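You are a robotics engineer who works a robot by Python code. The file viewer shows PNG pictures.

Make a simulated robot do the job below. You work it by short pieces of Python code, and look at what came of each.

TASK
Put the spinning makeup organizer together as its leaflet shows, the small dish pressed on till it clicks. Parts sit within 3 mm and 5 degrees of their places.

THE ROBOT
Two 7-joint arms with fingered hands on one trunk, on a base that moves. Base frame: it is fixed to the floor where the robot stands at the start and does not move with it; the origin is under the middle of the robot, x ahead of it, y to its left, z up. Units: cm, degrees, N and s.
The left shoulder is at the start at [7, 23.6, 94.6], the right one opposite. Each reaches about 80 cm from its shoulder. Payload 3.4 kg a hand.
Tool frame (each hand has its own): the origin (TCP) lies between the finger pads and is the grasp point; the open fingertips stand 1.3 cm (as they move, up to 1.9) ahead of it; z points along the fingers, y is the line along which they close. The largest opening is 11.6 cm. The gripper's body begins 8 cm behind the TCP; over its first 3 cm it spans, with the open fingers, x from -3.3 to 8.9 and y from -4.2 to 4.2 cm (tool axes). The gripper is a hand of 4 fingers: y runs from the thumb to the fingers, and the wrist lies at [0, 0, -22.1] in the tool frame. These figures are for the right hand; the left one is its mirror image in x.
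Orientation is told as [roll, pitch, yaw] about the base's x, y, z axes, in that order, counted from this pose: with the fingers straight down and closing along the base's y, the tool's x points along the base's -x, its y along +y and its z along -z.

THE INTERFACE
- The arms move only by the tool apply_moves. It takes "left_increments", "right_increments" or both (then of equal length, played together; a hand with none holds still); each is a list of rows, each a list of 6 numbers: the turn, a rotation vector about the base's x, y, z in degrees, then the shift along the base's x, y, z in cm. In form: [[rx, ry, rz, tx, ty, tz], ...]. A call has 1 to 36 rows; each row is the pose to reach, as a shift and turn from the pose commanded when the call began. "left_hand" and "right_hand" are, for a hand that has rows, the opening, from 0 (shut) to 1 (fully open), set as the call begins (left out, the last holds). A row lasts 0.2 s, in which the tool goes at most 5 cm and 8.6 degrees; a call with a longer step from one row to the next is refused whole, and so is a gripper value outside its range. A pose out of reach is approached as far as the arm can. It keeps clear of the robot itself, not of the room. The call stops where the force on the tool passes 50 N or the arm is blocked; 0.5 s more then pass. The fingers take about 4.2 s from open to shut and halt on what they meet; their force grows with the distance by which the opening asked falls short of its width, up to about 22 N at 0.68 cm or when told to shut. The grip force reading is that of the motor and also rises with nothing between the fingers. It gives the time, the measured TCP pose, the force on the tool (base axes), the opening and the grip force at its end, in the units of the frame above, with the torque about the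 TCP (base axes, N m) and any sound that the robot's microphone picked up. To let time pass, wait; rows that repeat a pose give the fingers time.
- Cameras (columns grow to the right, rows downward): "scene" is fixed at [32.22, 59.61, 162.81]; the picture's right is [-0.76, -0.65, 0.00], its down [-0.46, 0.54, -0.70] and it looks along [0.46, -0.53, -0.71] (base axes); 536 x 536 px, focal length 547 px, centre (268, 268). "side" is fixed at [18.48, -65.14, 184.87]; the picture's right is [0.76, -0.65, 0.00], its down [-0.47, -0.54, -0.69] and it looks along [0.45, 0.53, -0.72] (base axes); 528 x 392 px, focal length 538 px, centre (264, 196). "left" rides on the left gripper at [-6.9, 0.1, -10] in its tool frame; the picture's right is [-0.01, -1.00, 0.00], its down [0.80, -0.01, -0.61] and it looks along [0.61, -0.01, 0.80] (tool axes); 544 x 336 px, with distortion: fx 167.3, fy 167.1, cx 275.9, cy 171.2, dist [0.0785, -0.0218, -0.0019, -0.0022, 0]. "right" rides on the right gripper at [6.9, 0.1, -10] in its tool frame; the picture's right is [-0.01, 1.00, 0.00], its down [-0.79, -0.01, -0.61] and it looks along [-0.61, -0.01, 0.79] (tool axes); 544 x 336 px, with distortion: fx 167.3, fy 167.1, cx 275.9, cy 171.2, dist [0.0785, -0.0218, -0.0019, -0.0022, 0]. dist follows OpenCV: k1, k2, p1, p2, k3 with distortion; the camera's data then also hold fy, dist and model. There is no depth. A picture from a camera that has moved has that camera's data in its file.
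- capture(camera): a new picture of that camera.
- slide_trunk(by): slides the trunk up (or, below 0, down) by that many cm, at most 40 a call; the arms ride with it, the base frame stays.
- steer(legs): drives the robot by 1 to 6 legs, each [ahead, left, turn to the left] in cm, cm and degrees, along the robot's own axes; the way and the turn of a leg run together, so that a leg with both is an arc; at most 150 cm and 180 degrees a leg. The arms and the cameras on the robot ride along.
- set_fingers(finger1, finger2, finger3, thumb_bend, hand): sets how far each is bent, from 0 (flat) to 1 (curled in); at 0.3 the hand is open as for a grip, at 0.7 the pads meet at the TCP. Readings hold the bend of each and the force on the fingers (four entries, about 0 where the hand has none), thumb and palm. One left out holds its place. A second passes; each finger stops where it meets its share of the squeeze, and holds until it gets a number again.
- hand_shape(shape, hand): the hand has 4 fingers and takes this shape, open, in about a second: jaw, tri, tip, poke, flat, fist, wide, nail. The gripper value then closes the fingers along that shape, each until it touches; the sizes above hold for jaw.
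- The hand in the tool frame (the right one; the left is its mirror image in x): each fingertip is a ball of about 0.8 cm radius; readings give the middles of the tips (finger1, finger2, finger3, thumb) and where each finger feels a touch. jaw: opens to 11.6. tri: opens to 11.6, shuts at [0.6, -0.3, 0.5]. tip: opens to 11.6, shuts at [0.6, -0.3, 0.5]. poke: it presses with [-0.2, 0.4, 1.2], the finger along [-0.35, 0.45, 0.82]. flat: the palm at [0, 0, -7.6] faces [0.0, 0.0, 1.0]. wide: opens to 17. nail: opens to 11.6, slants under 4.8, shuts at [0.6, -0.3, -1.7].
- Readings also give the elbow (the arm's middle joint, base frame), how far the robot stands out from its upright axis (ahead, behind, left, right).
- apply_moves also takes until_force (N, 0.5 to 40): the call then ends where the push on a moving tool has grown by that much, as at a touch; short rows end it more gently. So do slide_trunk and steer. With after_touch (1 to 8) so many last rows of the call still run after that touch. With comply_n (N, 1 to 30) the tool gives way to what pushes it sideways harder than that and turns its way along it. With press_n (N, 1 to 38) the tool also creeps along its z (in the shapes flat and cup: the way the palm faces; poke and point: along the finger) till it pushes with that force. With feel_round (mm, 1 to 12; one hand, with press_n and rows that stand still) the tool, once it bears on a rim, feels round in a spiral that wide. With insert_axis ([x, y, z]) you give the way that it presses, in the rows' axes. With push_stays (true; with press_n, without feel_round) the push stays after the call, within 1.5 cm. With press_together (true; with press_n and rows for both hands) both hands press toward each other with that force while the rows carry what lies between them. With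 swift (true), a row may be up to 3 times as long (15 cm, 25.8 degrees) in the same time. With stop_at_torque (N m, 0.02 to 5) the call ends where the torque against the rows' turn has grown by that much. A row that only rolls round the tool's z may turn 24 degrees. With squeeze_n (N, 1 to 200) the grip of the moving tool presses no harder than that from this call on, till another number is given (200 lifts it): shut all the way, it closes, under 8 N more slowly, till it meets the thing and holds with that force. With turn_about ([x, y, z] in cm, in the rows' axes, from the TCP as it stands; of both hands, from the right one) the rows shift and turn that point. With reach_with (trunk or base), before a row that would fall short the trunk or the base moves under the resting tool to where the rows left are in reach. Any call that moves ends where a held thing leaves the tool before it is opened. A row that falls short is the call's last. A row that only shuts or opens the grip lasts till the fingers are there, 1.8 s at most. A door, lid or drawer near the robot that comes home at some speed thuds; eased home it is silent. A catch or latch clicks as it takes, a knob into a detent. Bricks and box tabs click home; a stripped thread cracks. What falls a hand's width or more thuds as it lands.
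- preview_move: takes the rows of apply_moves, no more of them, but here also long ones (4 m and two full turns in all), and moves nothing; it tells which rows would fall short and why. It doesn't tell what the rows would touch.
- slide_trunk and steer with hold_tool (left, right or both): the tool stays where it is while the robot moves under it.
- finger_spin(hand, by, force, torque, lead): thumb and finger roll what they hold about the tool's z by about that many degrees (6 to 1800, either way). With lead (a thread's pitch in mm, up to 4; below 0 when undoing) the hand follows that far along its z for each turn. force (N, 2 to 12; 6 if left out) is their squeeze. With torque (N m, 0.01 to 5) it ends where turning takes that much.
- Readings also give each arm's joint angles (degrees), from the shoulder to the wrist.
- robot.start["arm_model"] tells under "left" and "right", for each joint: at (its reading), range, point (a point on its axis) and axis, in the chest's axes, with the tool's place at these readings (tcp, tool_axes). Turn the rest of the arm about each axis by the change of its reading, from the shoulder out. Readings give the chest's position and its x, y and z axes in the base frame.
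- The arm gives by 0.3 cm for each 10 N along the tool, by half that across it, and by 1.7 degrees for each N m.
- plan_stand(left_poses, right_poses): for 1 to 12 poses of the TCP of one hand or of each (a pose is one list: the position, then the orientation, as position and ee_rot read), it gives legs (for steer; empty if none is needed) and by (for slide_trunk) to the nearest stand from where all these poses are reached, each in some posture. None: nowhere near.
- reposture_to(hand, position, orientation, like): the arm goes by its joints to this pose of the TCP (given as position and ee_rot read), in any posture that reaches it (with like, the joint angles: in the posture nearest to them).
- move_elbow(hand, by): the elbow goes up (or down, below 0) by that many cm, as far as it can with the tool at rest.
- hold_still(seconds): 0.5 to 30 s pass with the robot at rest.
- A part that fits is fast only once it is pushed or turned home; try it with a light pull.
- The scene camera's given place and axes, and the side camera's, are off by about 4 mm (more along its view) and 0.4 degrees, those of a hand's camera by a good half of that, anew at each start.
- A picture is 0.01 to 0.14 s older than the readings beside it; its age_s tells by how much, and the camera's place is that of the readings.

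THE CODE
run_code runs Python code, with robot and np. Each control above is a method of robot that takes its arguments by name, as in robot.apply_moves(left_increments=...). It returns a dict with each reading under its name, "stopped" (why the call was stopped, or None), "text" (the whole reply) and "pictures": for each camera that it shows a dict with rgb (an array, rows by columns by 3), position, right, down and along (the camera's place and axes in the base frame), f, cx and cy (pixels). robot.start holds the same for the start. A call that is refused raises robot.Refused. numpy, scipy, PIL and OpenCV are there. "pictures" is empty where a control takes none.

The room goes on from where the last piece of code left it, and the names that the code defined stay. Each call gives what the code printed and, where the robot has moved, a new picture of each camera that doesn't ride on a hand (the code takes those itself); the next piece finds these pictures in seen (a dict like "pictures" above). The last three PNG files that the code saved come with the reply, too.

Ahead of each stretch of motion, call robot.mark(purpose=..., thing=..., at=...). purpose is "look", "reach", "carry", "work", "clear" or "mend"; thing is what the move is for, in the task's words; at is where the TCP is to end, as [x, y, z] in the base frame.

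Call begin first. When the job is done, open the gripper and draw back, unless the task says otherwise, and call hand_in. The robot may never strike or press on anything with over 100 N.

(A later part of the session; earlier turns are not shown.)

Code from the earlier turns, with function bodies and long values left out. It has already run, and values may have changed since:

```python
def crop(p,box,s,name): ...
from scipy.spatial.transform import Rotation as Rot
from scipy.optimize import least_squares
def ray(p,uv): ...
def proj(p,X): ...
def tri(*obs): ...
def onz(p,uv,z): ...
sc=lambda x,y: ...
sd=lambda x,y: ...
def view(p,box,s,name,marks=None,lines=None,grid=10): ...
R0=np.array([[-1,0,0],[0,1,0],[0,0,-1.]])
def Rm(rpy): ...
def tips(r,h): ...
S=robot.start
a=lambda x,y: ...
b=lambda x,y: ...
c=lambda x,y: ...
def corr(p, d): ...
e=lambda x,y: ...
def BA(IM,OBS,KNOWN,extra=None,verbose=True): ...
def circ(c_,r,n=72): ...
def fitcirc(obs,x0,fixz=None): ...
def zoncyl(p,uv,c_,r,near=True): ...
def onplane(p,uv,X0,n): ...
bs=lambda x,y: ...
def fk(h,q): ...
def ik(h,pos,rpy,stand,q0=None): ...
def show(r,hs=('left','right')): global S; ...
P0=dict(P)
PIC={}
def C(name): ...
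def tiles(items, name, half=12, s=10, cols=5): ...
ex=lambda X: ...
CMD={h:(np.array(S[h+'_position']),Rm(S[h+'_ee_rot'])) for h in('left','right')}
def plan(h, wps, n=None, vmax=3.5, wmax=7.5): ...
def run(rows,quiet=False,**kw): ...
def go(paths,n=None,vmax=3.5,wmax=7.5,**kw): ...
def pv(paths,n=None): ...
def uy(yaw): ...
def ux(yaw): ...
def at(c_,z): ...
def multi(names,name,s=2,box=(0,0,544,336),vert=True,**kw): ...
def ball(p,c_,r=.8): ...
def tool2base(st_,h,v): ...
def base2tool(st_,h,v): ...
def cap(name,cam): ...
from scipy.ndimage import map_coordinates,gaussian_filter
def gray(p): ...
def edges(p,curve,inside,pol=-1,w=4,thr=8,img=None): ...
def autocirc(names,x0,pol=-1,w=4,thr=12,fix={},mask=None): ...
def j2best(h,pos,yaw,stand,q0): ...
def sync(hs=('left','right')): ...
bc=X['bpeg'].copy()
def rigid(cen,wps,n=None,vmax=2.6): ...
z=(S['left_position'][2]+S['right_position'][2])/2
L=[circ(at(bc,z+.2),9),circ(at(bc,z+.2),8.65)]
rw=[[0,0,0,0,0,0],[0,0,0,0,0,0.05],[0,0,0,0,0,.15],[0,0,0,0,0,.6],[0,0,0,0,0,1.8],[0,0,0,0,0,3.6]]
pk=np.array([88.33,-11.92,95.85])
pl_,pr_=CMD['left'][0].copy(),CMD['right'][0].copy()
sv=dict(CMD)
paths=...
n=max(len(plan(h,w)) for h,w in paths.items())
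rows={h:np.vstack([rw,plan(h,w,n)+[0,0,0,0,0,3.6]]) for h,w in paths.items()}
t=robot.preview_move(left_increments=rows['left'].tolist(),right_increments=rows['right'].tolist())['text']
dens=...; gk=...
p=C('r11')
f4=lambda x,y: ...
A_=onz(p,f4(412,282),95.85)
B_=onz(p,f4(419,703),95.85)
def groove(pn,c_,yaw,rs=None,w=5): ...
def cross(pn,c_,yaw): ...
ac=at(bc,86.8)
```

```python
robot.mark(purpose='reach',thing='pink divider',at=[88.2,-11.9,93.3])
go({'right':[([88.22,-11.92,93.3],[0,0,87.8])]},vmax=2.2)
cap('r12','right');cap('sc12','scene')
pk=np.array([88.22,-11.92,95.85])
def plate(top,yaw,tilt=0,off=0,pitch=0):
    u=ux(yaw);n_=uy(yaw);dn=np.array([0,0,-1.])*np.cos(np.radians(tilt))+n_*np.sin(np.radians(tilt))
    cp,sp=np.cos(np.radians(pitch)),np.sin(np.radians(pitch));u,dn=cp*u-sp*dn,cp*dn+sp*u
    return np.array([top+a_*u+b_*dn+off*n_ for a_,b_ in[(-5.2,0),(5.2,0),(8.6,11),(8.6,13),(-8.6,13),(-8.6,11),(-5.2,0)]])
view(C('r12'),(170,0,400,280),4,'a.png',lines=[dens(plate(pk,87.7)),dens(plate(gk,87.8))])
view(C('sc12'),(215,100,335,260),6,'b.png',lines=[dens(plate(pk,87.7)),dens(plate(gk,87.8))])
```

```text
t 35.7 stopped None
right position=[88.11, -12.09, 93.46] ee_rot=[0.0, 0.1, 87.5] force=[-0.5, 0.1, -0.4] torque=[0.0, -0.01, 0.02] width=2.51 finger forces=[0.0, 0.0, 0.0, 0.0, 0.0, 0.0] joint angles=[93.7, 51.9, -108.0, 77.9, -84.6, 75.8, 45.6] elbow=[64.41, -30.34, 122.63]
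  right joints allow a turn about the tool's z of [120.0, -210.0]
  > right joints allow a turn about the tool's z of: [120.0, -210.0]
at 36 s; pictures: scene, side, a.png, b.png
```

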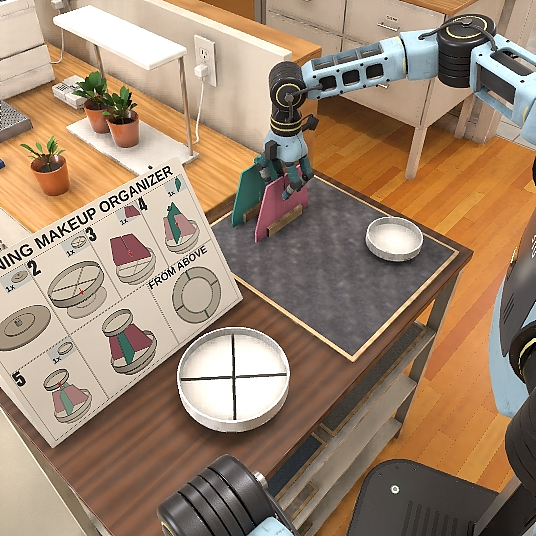

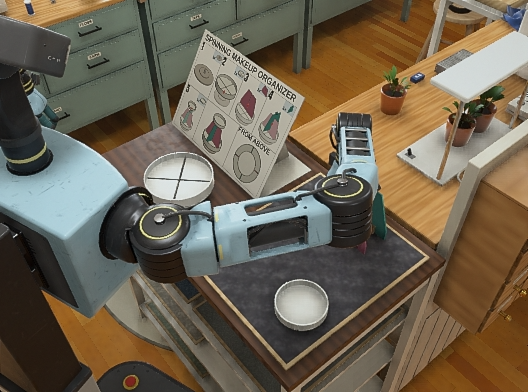

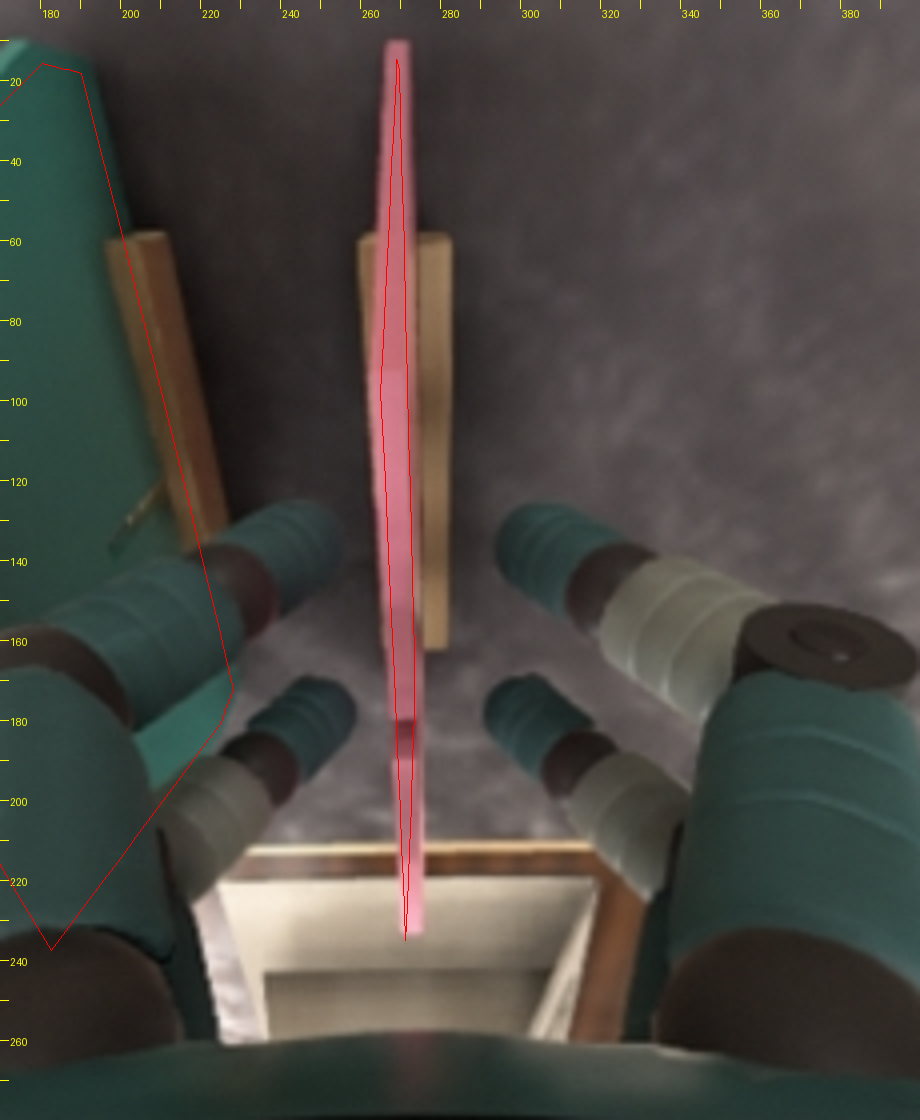

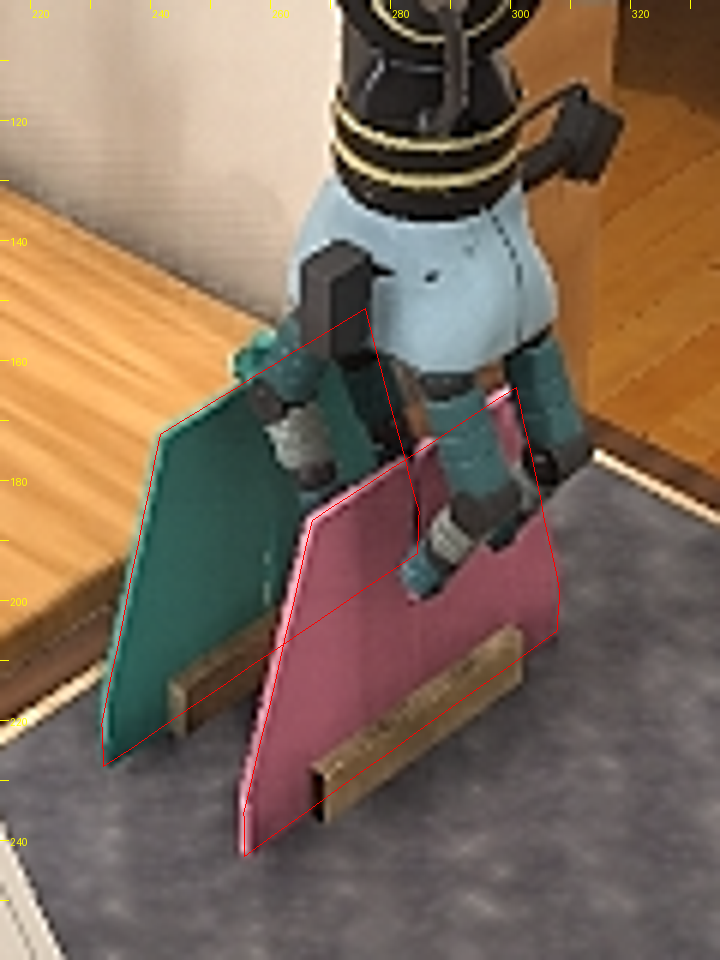

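```python
def tcp_of(pn):
    p=PIC[pn][1];B=np.array([p['right'],p['down'],p['along']]).T
    B0=np.array([P0['right']['right'],P0['right']['down'],P0['right']['along']]).T
    Rt0=Rm(robot.start['right_ee_rot']);Rt=B@np.linalg.inv(B0)@Rt0
    off=Rt0.T@(P0['right']['position']-np.array(robot.start['right_position']))
    return p['position']-Rt@off,Rot.from_matrix(Rt@R0.T).as_euler('xyz',degrees=True)
print(tcp_of('r11'),tcp_of('r12'))
run({'right':[[0,0,0,.12,0,0]]*6},right_hand=0)
print(S['right_fingertips'],S['right_finger_force'])
cap('r13','right');print(tcp_of('r13'))
view(C('r13'),(170,0,400,280),4,'a.png',lines=[dens(plate(pk,87.7)),dens(plate(gk,87.8))])
```

```text
(array([ 88.13, -12.12, 100.83]), array([ 0.19,  0.35, 87.64])) (array([ 87.91, -12.15,  93.31]), array([ 0.07,  0.41, 87.69]))
t 37.4 stopped None
right position=[88.26, -11.98, 93.31] ee_rot=[0.1, 0.1, 87.7] force=[0.3, -1.2, 0.2] torque=[-0.01, -0.01, 0.11] width=0.02 finger forces=[20.8, 20.1, 17.7, 0.0, 23.1, 0.0] joint angles=[93.6, 51.7, -107.9, 77.4, -84.5, 75.8, 45.2] elbow=[64.41, -30.34, 122.63]
  left_mean force [-0.01, -0.18, -0.17]
  right_mean force [0.2, 0.04, 0.18]
  right_touch [[1.92, 0.29, 0.36], [-1.84, 0.37, 0.38], [-1.92, -0.08, 0.37], [1.93, -0.07, 0.42]]
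  right joints allow a turn about the tool's z of [130.0, -210.0]
  > right joints allow a turn about the tool's z of: [130.0, -210.0]
[[1.93, 0.87, 0.49], [-1.92, 0.75, 0.48], [-1.94, -0.61, 0.37], [1.93, -0.51, 0.38]] 22.1
(array([ 88.16, -12.06,  93.33]), array([ 0.07,  0.41, 87.81]))
at 37 s; pictures: scene, side, a.png
```

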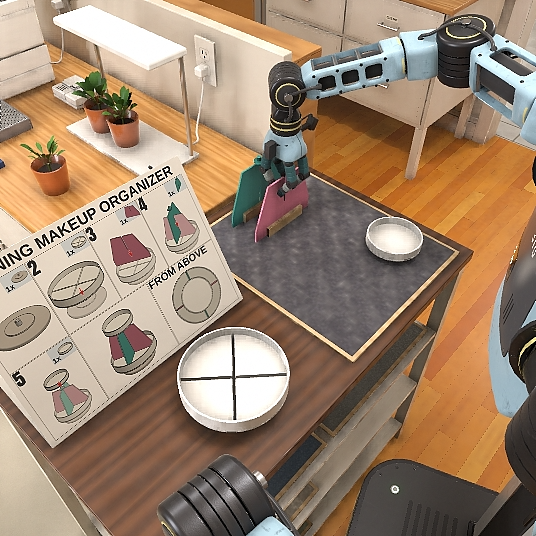

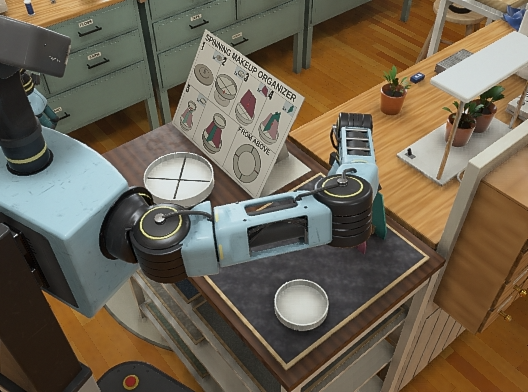

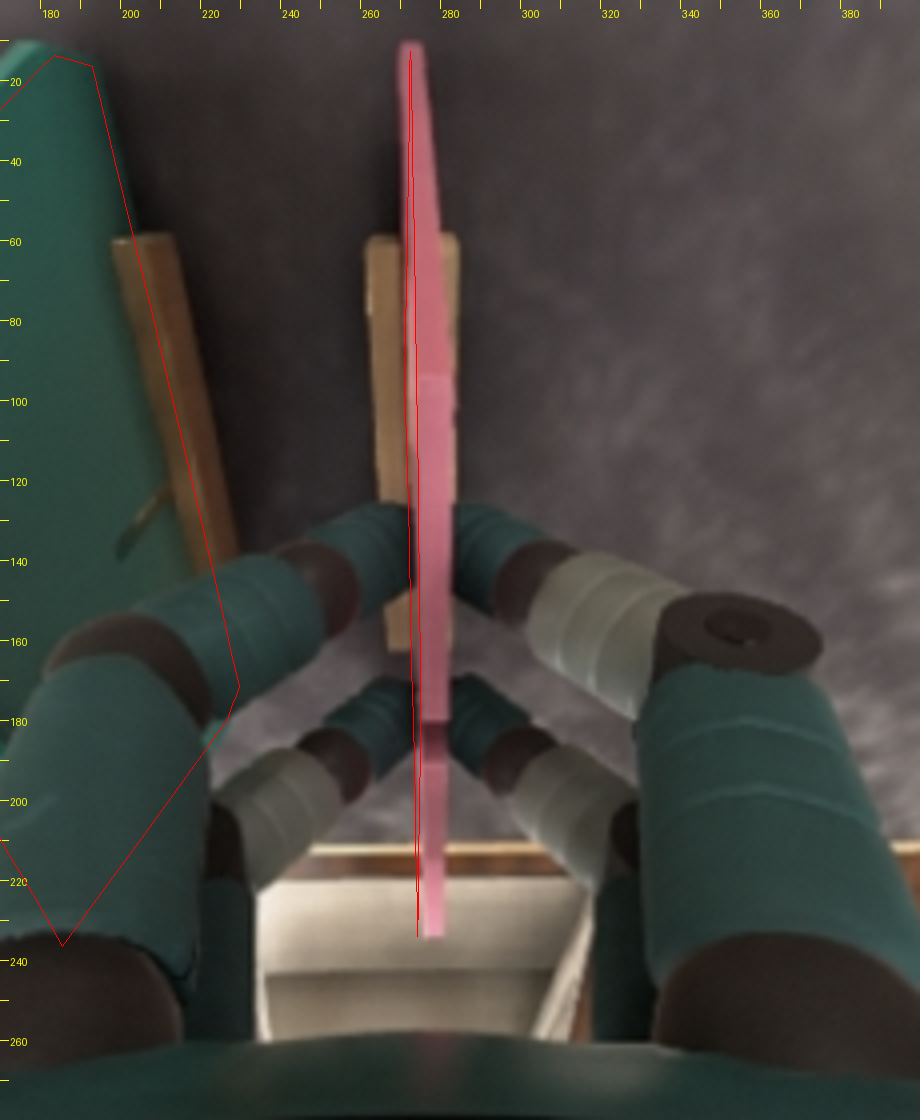

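```python
def safe_go(paths,**kw):
    n=kw.pop('n',None);vmax=kw.pop('vmax',3.5)
    if n is None: n=max(len(plan(h,w,None,vmax)) for h,w in paths.items())
    rows={h:plan(h,w,n,vmax) for h,w in paths.items()}
    t=robot.preview_move(**{h+'_increments':v.tolist() for h,v in rows.items()})['text']
    if not t.startswith('every row'): print(t);raise RuntimeError('not in reach')
    return run(rows,**kw)
p0=CMD['right'][0].copy()
robot.mark(purpose='carry',thing='pink divider',at=[67.35,25.9,96.5])
safe_go({'right':[(p0+[0,0,3.5],[0,0,87.8]),(p0+[-4,3,8],[0,0,92]),([74,8,102.5],[0,0,115]),(at(bc,99.9),[0,0,134.4])]},vmax=3)
cap('r14','right');cap('sc14','scene');cap('sd14','side');print(tcp_of('r14'))
cross('r14',ac,44.4);
def trayl(c_=None,yaw=44.4):
    c_=ac if c_ is None else c_
    return [circ(c_+[0,0,1.58],8.65)]+[np.linspace(c_-8.65*ux(y_),c_+8.65*ux(y_),20) for y_ in(yaw,yaw+90)]
PL=[dens(plate(at(bc,102.45),134.4))]
view(C('r14'),(190,0,370,250),5,'a.png',lines=trayl())
view(C('sc14'),(160,270,310,440),6,'b.png',lines=PL);view(C('sd14'),(120,100,250,220),7,'c.png',lines=PL)
```

```text
t 41.8 stopped None
right position=[67.3, 25.89, 99.89] ee_rot=[0.1, 0.0, 134.0] force=[-0.6, -0.1, -1.2] torque=[-0.02, 0.0, -0.01] width=0.02 finger forces=[21.7, 19.4, 19.3, 0.0, 22.0, 0.0] joint angles=[96.4, -3.5, -98.9, 69.7, -80.8, 83.6, 46.2] elbow=[64.39, -4.62, 125.01]
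  right_touch [[1.89, 0.34, 0.36], [-1.85, 0.31, 0.39], [-1.96, -0.08, 0.41], [1.97, -0.09, 0.38]]
  right joints allow a turn about the tool's z of [130.0, -210.0]
  > right joints allow a turn about the tool's z of: [130.0, -210.0]
(array([67.16, 25.79, 99.78]), array([  0.1 ,   0.24, 134.17]))
r14 centre [67.3  25.92 86.8 ] yaws 44.32 134.40 widths 0.51 0.00 n 51 0
at 42 s; pictures: scene, side, a.png, b.png, c.png
```

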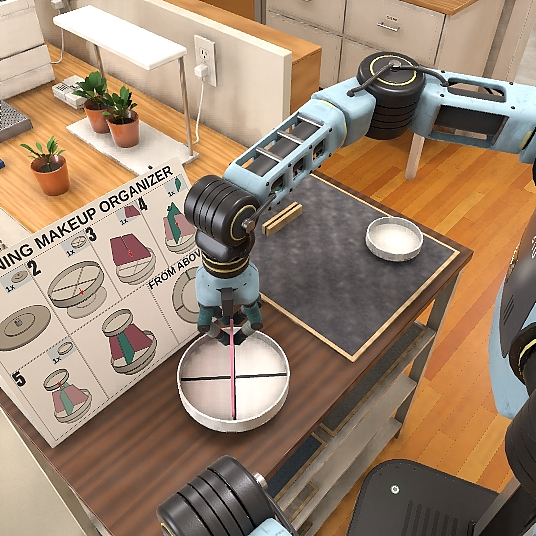

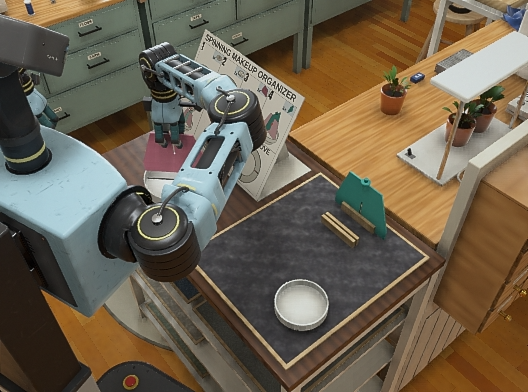

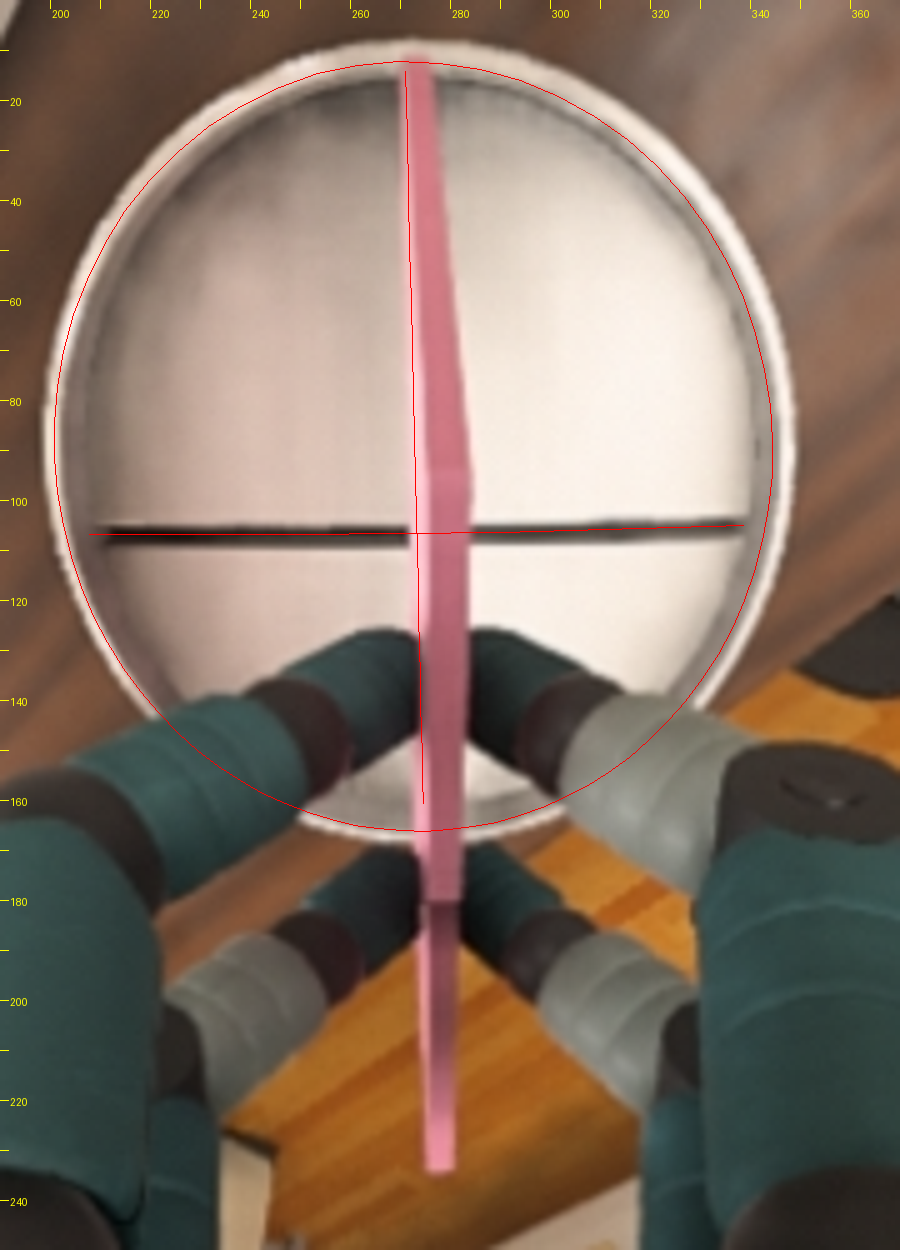

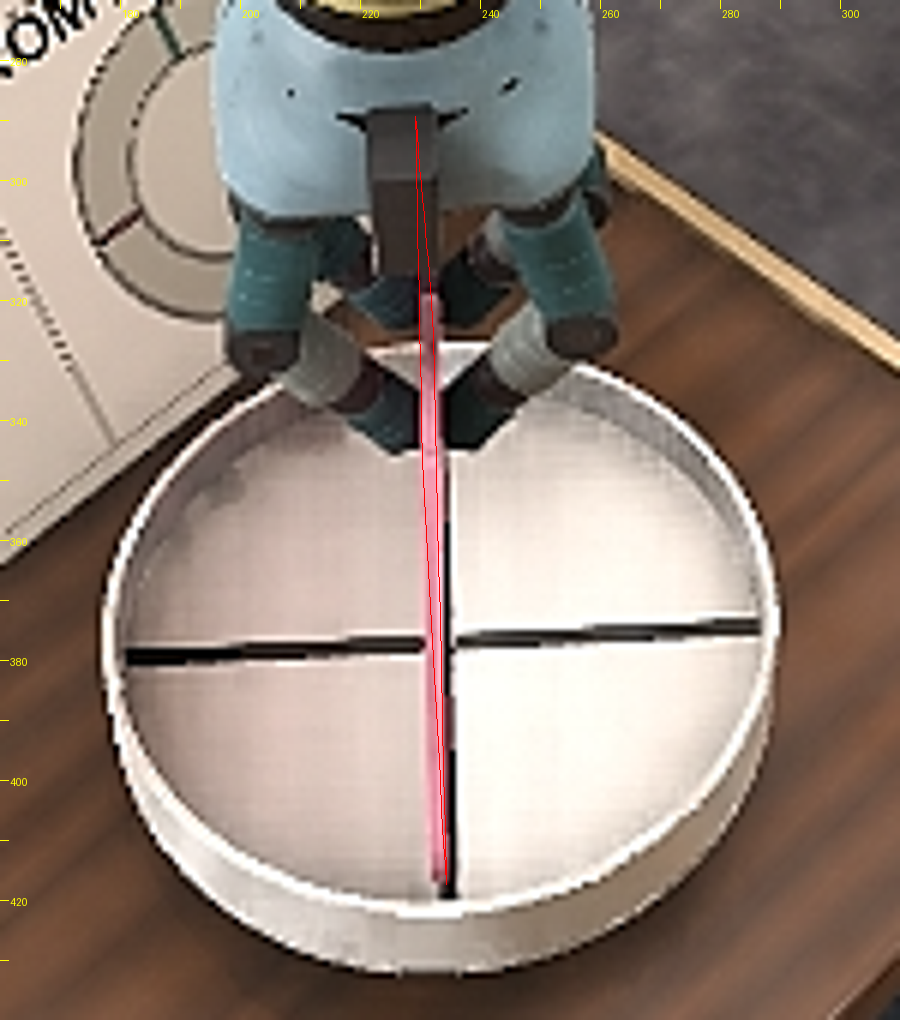

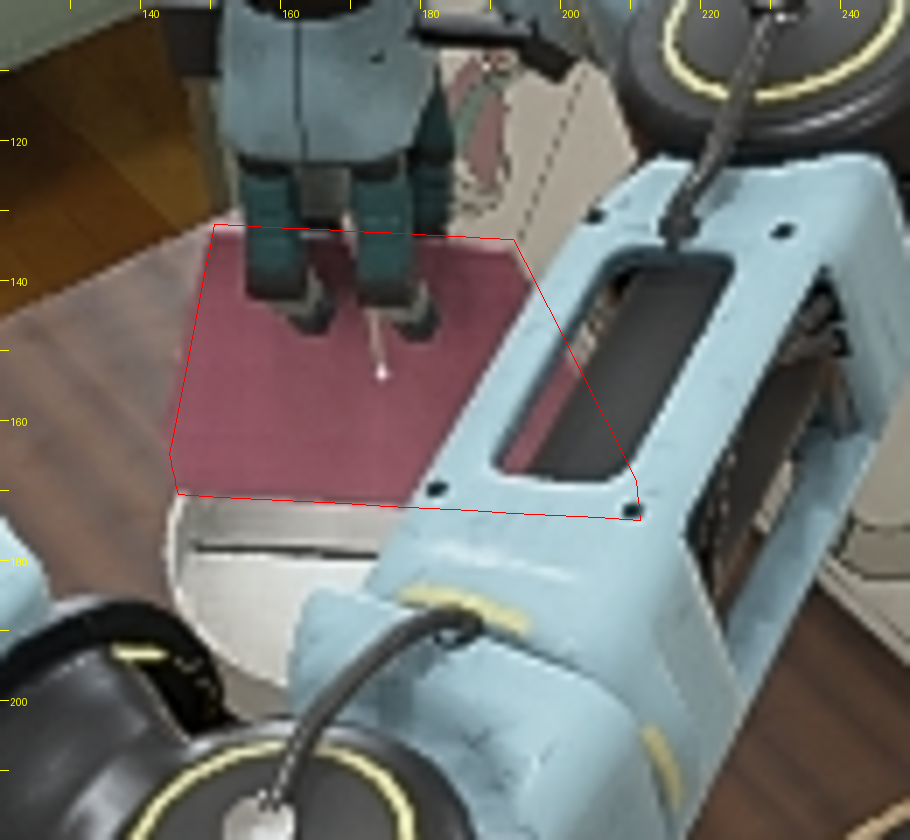

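```python
print(autocirc(['r14'],[67.35,25.88,88.38,9.0],fix={3:9.0}), autocirc(['sc11'],[67.35,25.88,88.38,9.0],fix={3:9.0,2:88.38},mask=lambda n_,q:q[1]<375))
def pinkness(p):
    r_=p['rgb'].astype(float);return (r_[...,0]-r_[...,1])/(r_.sum(2)/3+20)
def rowspan(p,v,u0,u1,fn=pinkness):
    g=fn(p)[v-1:v+2,u0:u1].mean(0);bg=max(g[:3].mean(),g[-3:].mean());w_=np.clip((g-bg)/(g.max()-bg),0,1)
    return round(float((w_@(np.arange(u0,u1)+.5))/w_.sum()),2),round(float(w_.sum()),1)
print([(v,rowspan(C('sc14'),v,222,242)) for v in(322,330,340,350,360,370,390,400,408,414)])
print(proj(C('sc14'),plate(at(bc,102.45),134.4)));print(proj(C('r14'),plate(at(bc,102.45),134.4)))
tiles([('r14',(273,12),''),('r14',(280,94),''),('r14',(278,234),''),('r14',(278,184),''),('sc14',(233,415),''),('sc14',(232,345),''),('sd14',(146,169),''),('r13',(273,12),'')],'a.png',s=12,cols=4)
tiles([('sc11',(256,238),'pink'),('sc11',(233,224),'green'),('side',(365,250),'pink'),('side',(385,236),'green'),('r2',(163,138),'pink'),('r1',(240,147),'pink'),('r0',(283,228),'pink'),('r12',(183,16),'green')],'b.png',s=12,cols=4)
```

```text
(array([67.18, 25.84, 88.48,  9.  ]), 99, np.float64(0.009)) (array([67.42, 25.79, 88.38,  9.  ]), 64, np.float64(0.019))
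[(322, (232.21, 4.4)), (330, (229.85, 3.0)), (340, (231.64, 4.4)), (350, (232.51, 3.6)), (360, (231.87, 3.2)), (370, (231.95, 2.8)), (390, (233.29, 2.8)), (400, (233.04, 3.1)), (408, (233.14, 3.0)), (414, (233.69, 3.7))]
[[229.25 289.35]
 [230.44 346.78]
 [233.95 410.63]
 [234.44 417.48]
 [232.21 325.42]
 [231.75 318.02]
 [229.25 289.35]]
[[267.    91.15]
 [273.07 234.17]
 [274.53 178.35]
 [274.58 170.05]
 [270.52  11.66]
 [269.97   8.46]
 [267.    91.15]]
at 42 s; pictures: a.png, b.png
```

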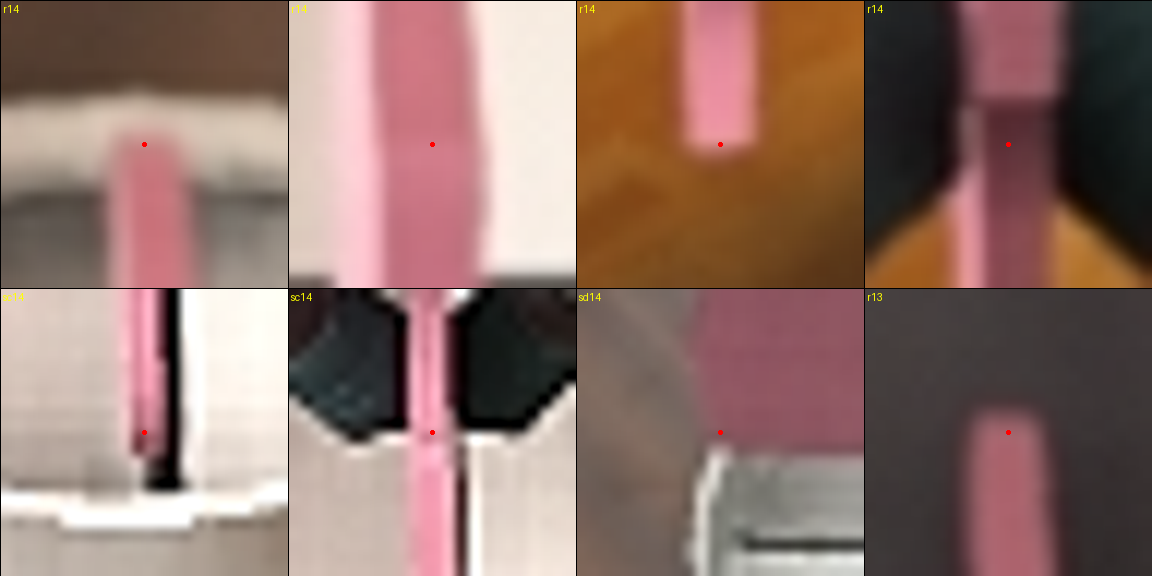

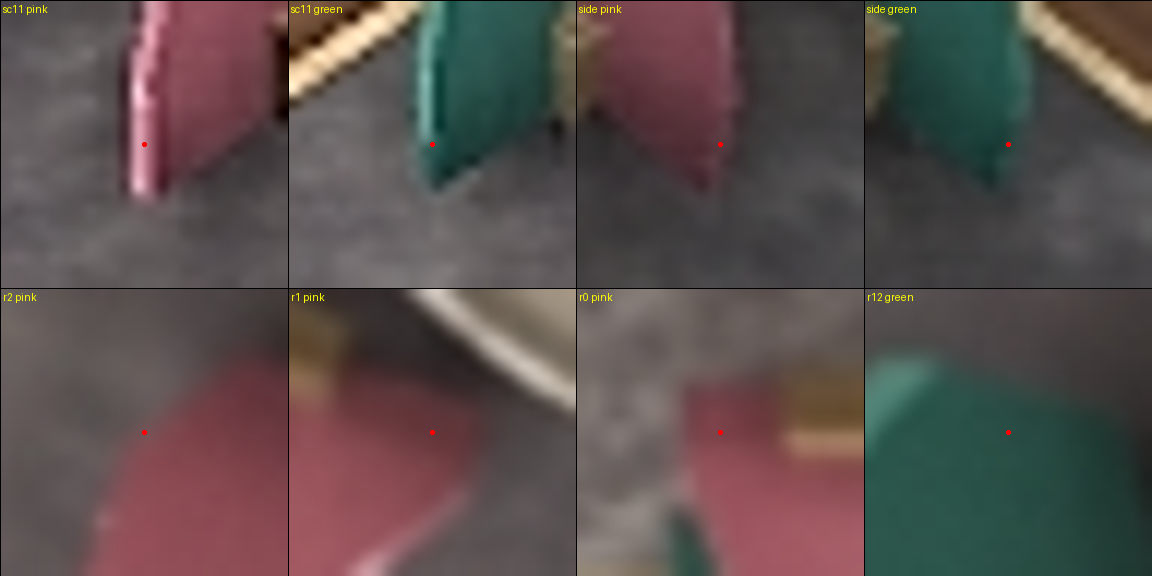

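```python
def plate(top,yaw,tilt=0,off=0,pitch=0):
    u=ux(yaw);n_=uy(yaw);dn=np.array([0,0,-1.])*np.cos(np.radians(tilt))+n_*np.sin(np.radians(tilt))
    cp,sp=np.cos(np.radians(pitch)),np.sin(np.radians(pitch));u,dn=cp*u-sp*dn,cp*dn+sp*u
    return np.array([top+a_*u+b_*dn+off*n_ for a_,b_ in[(-5.2,0),(5.2,0),(8.52,10.4),(8.52,13),(-8.52,13),(-8.52,10.4),(-5.2,0)]])
ac=np.array([67.37,25.84,86.8])
def Ct(pn,verbose=True):
    x=autocirc([pn],[ac[0],ac[1],88.38,9.0],fix={3:9.0})[0];p=C(pn);d=ac+[0,0,1.58]-x[:3];p['position']=p['position']+d
    if verbose: print(pn,'shift',d)
    return p
def fitplate(obs,top,yaw):
    def f(x):
        V=plate(x[:3],x[3],x[4],0,x[5]);return np.r_[np.concatenate([(proj(p,V[i])[0]-uv)/np.array(s) for p,i,uv,s in obs]),(x[2]-top[2])/.15,x[5]/.4]
    s=least_squares(f,np.r_[top,yaw,0,0]);x=s.x;V=plate(x[:3],x[3],x[4],0,x[5]);bm=(V[3]+V[4])/2
    print('pose',x,'res',s.fun.round(1));print('bottom along/lateral',(bm-ac)@ux(yaw),(bm-ac)@uy(yaw),'z',bm[2],'top',(x[:3]-ac)@ux(yaw),(x[:3]-ac)@uy(yaw));return x,bm
ph=Ct('r14');ps=C('sc14')
oh=[(ph,0,(279.9,93.8),(.5,1)),(ph,1,(278,234.7),(.4,.6)),(ph,5,(273.4,11),(.4,1.5))]
os_=[(ps,1,(231.8,346),(.3,1.5)),(ps,3,(233.1,417),(.3,.7)),(ps,2,(233.0,409),(.3,3))]
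fitplate(oh,at(ac,102.45),134.4)
x,bm=fitplate(oh+os_,at(ac,102.45),134.4)
PL=[dens(plate(x[:3],x[3],x[4],o_,x[5])) for o_ in(-.2,.2)]
view(ph,(190,0,370,250),5,'a.png',lines=trayl()+PL);view(C('sd14'),(120,100,250,220),7,'c.png',lines=PL)
```

```text
r14 shift [ 0.19 -0.   -0.1 ]
pose [ 67.13  25.63 102.35 133.61  -1.72  -0.  ] res [-0.  -0.   0.   0.2  0.  -0.2 -0.7 -0. ]
bottom along/lateral 0.009573463005683206 -0.06855661193636468 z 89.35571326083091 top 0.015515742949184523 0.3210257968518711
pose [ 67.15  25.63 102.36 133.51  -1.69   0.  ] res [-0.2 -0.2 -0.7  0.4  0.2 -0.3  1.3  0.6 -0.1  0.1 -0.2 -0.3 -0.6  0. ]
bottom along/lateral 0.0016928128585261956 -0.07587129564207398 z 89.36936467185477 top 0.006895104957778044 0.3073642305879293
at 42 s; pictures: a.png, c.png
```

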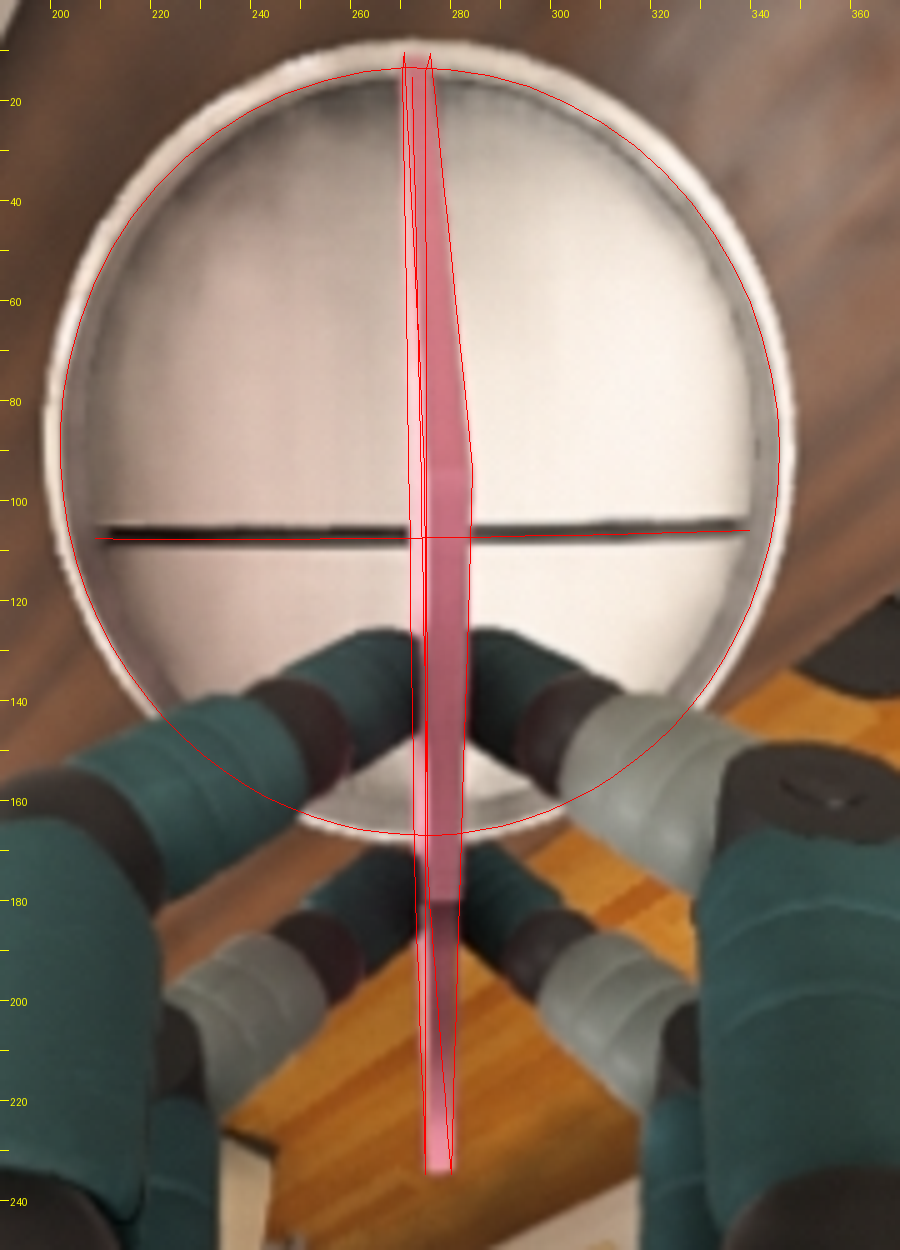

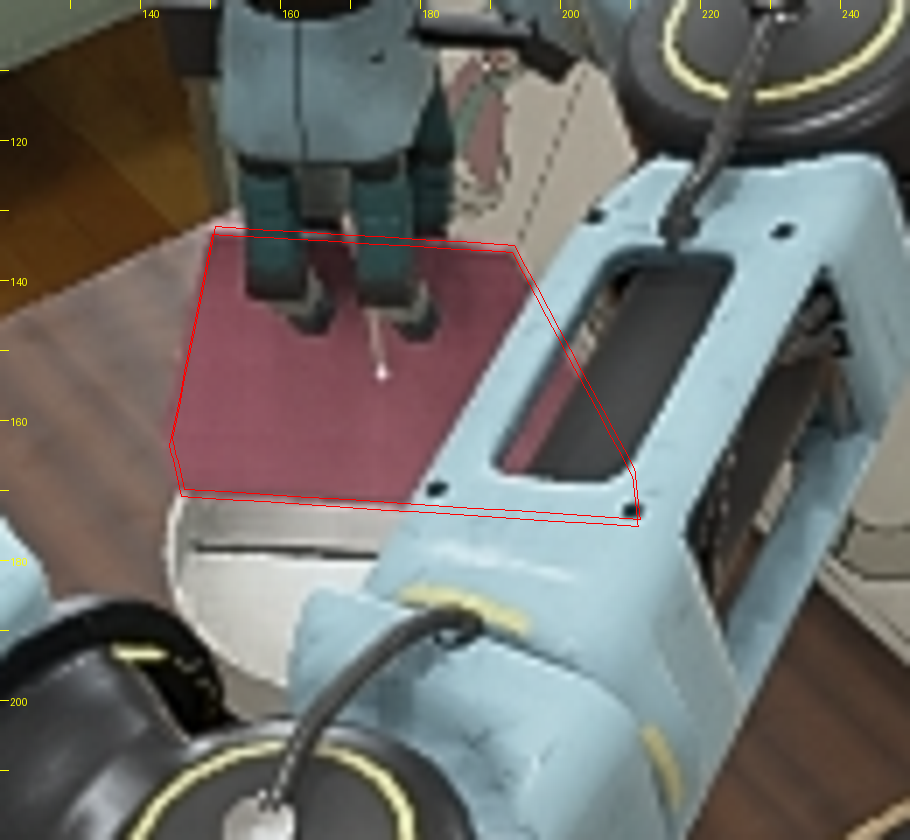

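```python
def plate_frame(x):
    V=plate(x[:3],x[3],x[4],0,x[5]);u=V[1]-V[0];u/=np.linalg.norm(u);bm=(V[3]+V[4])/2;up=x[:3]-bm;up/=np.linalg.norm(up)
    return bm,np.array([u,np.cross(up,u),up]).T
def target_for(x,yaw,bottom):
    bm,F=plate_frame(x);Rc=np.array([ux(yaw),uy(yaw),[0,0,1]]).T@F.T
    return np.array(bottom)+Rc@(CMD['right'][0]-bm),Rc@CMD['right'][1]
pt,Rt=target_for(x,134.4,at(ac,87.15));print(pt)
robot.mark(purpose='carry',thing='pink divider',at=(pt-[0,0,1]).round(1).tolist())
safe_go({'right':[(pt+[0,0,1.5],Rt),(pt,Rt)]},n=6,until_force=4)
cap('r15','right');cap('sc15','scene');cap('sd15','side')
ph=Ct('r15');ps=C('sc15')
V=plate(at(ac,100.15),134.4);PL=[dens(plate(at(ac,100.15),134.4,0,o_)) for o_ in(-.2,.2)]
print(proj(ps,V),proj(ph,V))
view(ph,(190,0,370,250),5,'a.png',lines=trayl()+PL);view(ps,(205,310,265,435),9,'b.png',marks=V)
```

```text
[67.51 26.04 97.68]
t 43.7 stopped None
right position=[67.57, 26.12, 97.76] ee_rot=[1.6, 0.0, 134.8] force=[-0.2, -0.7, -0.2] torque=[-0.02, -0.01, 0.02] width=0.02 finger forces=[21.7, 19.6, 19.3, 0.0, 22.0, 0.0] joint angles=[93.9, -5.2, -100.2, 65.9, -81.0, 83.0, 43.5] elbow=[63.96, -3.83, 124.15]
  right_touch [[1.89, 0.31, 0.37], [-1.84, 0.27, 0.44], [-1.91, -0.1, 0.41], [1.88, -0.11, 0.38]]
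  right joints allow a turn about the tool's z of [130.0, -210.0]
  > right joints allow a turn about the tool's z of: [130.0, -210.0]
r15 shift [ 0.12  0.13 -0.07]
[[229.95 299.26]
 [231.17 356.35]
 [234.4  415.71]
 [235.02 424.31]
 [232.77 333.83]
 [232.19 324.5 ]
 [229.95 299.26]] [[280.38  92.6 ]
 [278.41 233.47]
 [275.25 180.61]
 [274.82 169.69]
 [273.49  14.53]
 [274.13  10.72]
 [280.38  92.6 ]]
at 44 s; pictures: scene, side, a.png, b.png
```

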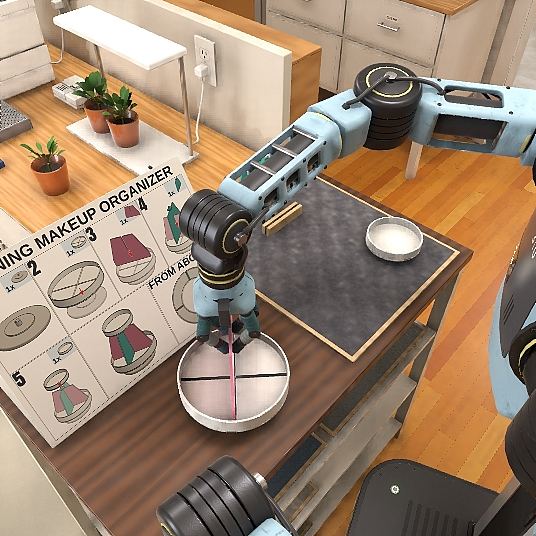

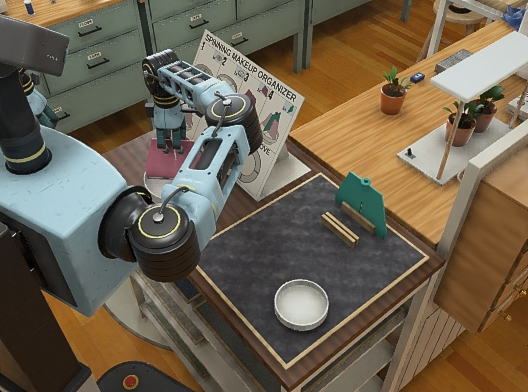

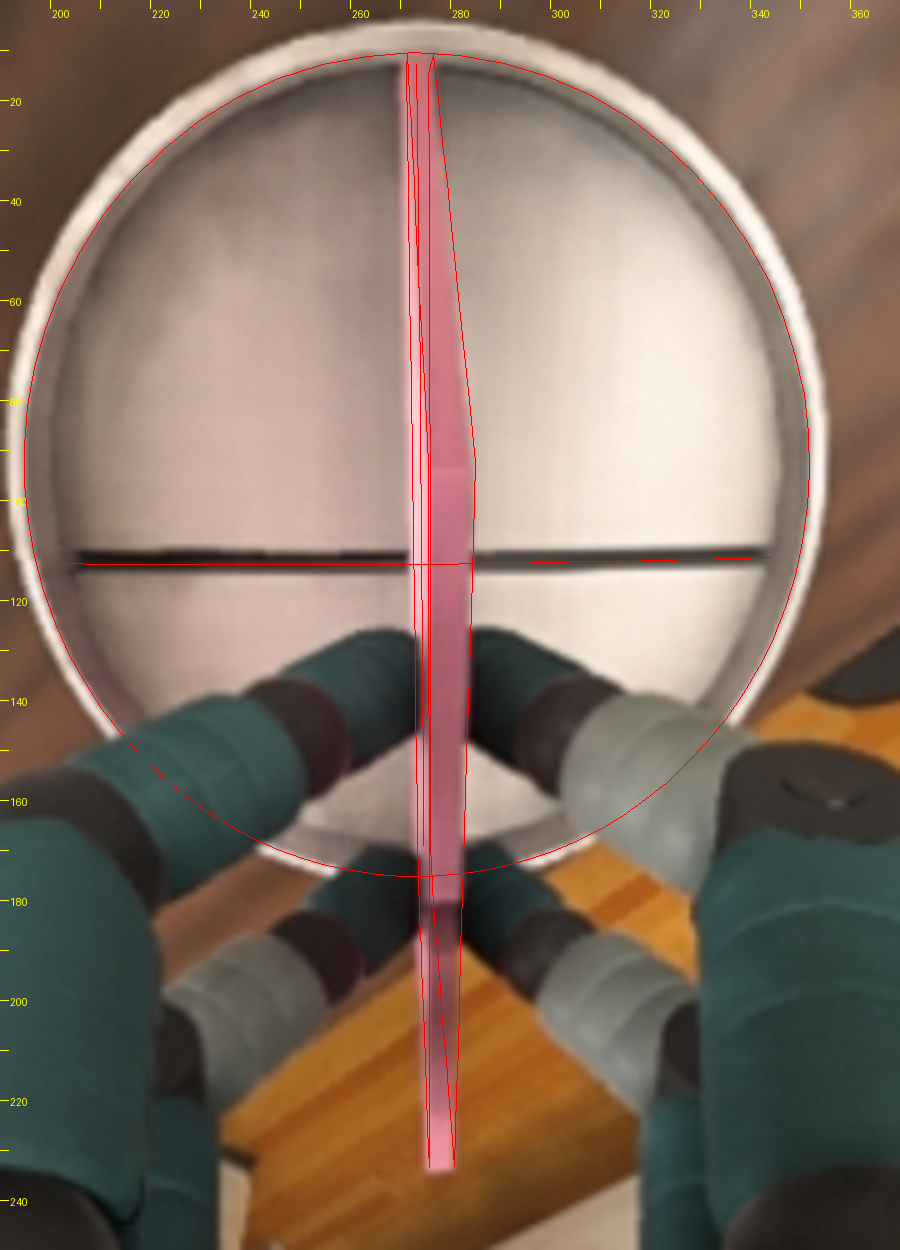

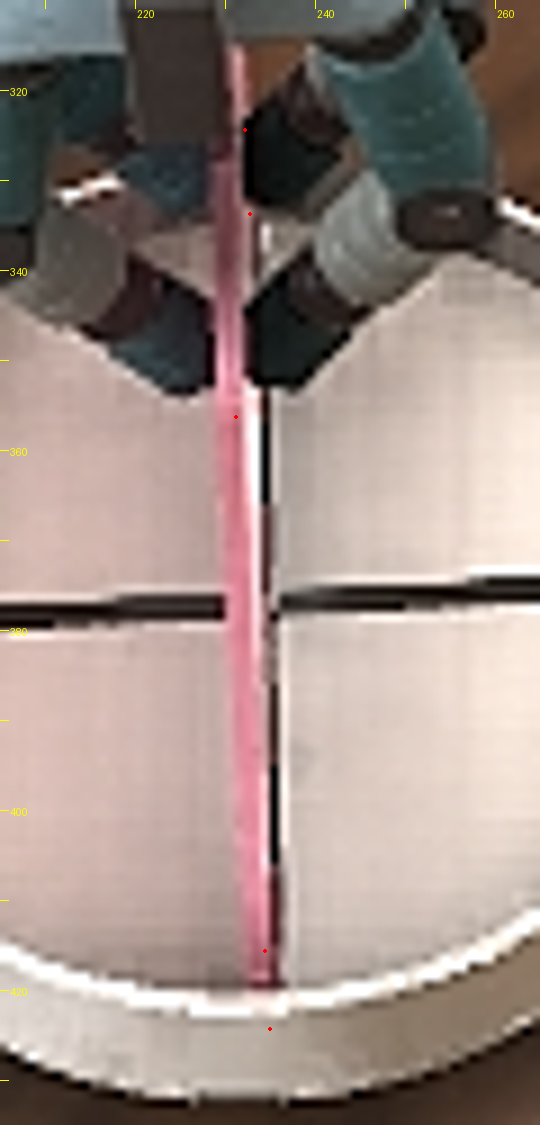

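```python
d=.07*uy(134.4)
rw=[np.r_[0,0,0,d+[0,0,-z]] for z in np.arange(.12,1.9,.14)]
run({'right':rw},until_force=5);sync(['right'])
cap('r16','right');cap('sc16','scene');cap('sd16','side')
ph=Ct('r16');ps=C('sc16');zt=CMD['right'][0][2]+2.47;print('bottom',zt-13)
V=plate(at(ac,zt),134.4);PL=[dens(plate(at(ac,zt),134.4,0,o_)) for o_ in(-.2,.2)]
view(ph,(190,0,370,250),5,'a.png',lines=trayl()+PL);view(ps,(205,310,265,435),9,'b.png',marks=V)
```

```text
t 46.6 stopped None
right position=[67.51, 26.05, 96.19] ee_rot=[1.6, 0.0, 134.7] force=[0.4, -0.4, 2.8] torque=[-0.05, 0.03, 0.04] width=0.02 finger forces=[22.5, 19.9, 19.4, 0.1, 22.8, 0.0] joint angles=[92.3, -5.5, -101.3, 65.7, -82.0, 81.6, 43.5] elbow=[64.21, -3.8, 123.1]
  right_touch [[1.86, 0.26, 0.33], [-1.91, 0.26, 0.44], [-1.86, -0.11, 0.37], [1.86, -0.13, 0.38]]
  right joints allow a turn about the tool's z of [130.0, -210.0]
  > right joints allow a turn about the tool's z of: [130.0, -210.0]
sync right [67.45 25.98 95.91] was [67.46 25.99 95.88] read [67.51, 26.05, 96.19]
r16 shift [ 0.22 -0.03 -0.11]
bottom 85.38364874471364
at 47 s; pictures: scene, side, a.png, b.png
```

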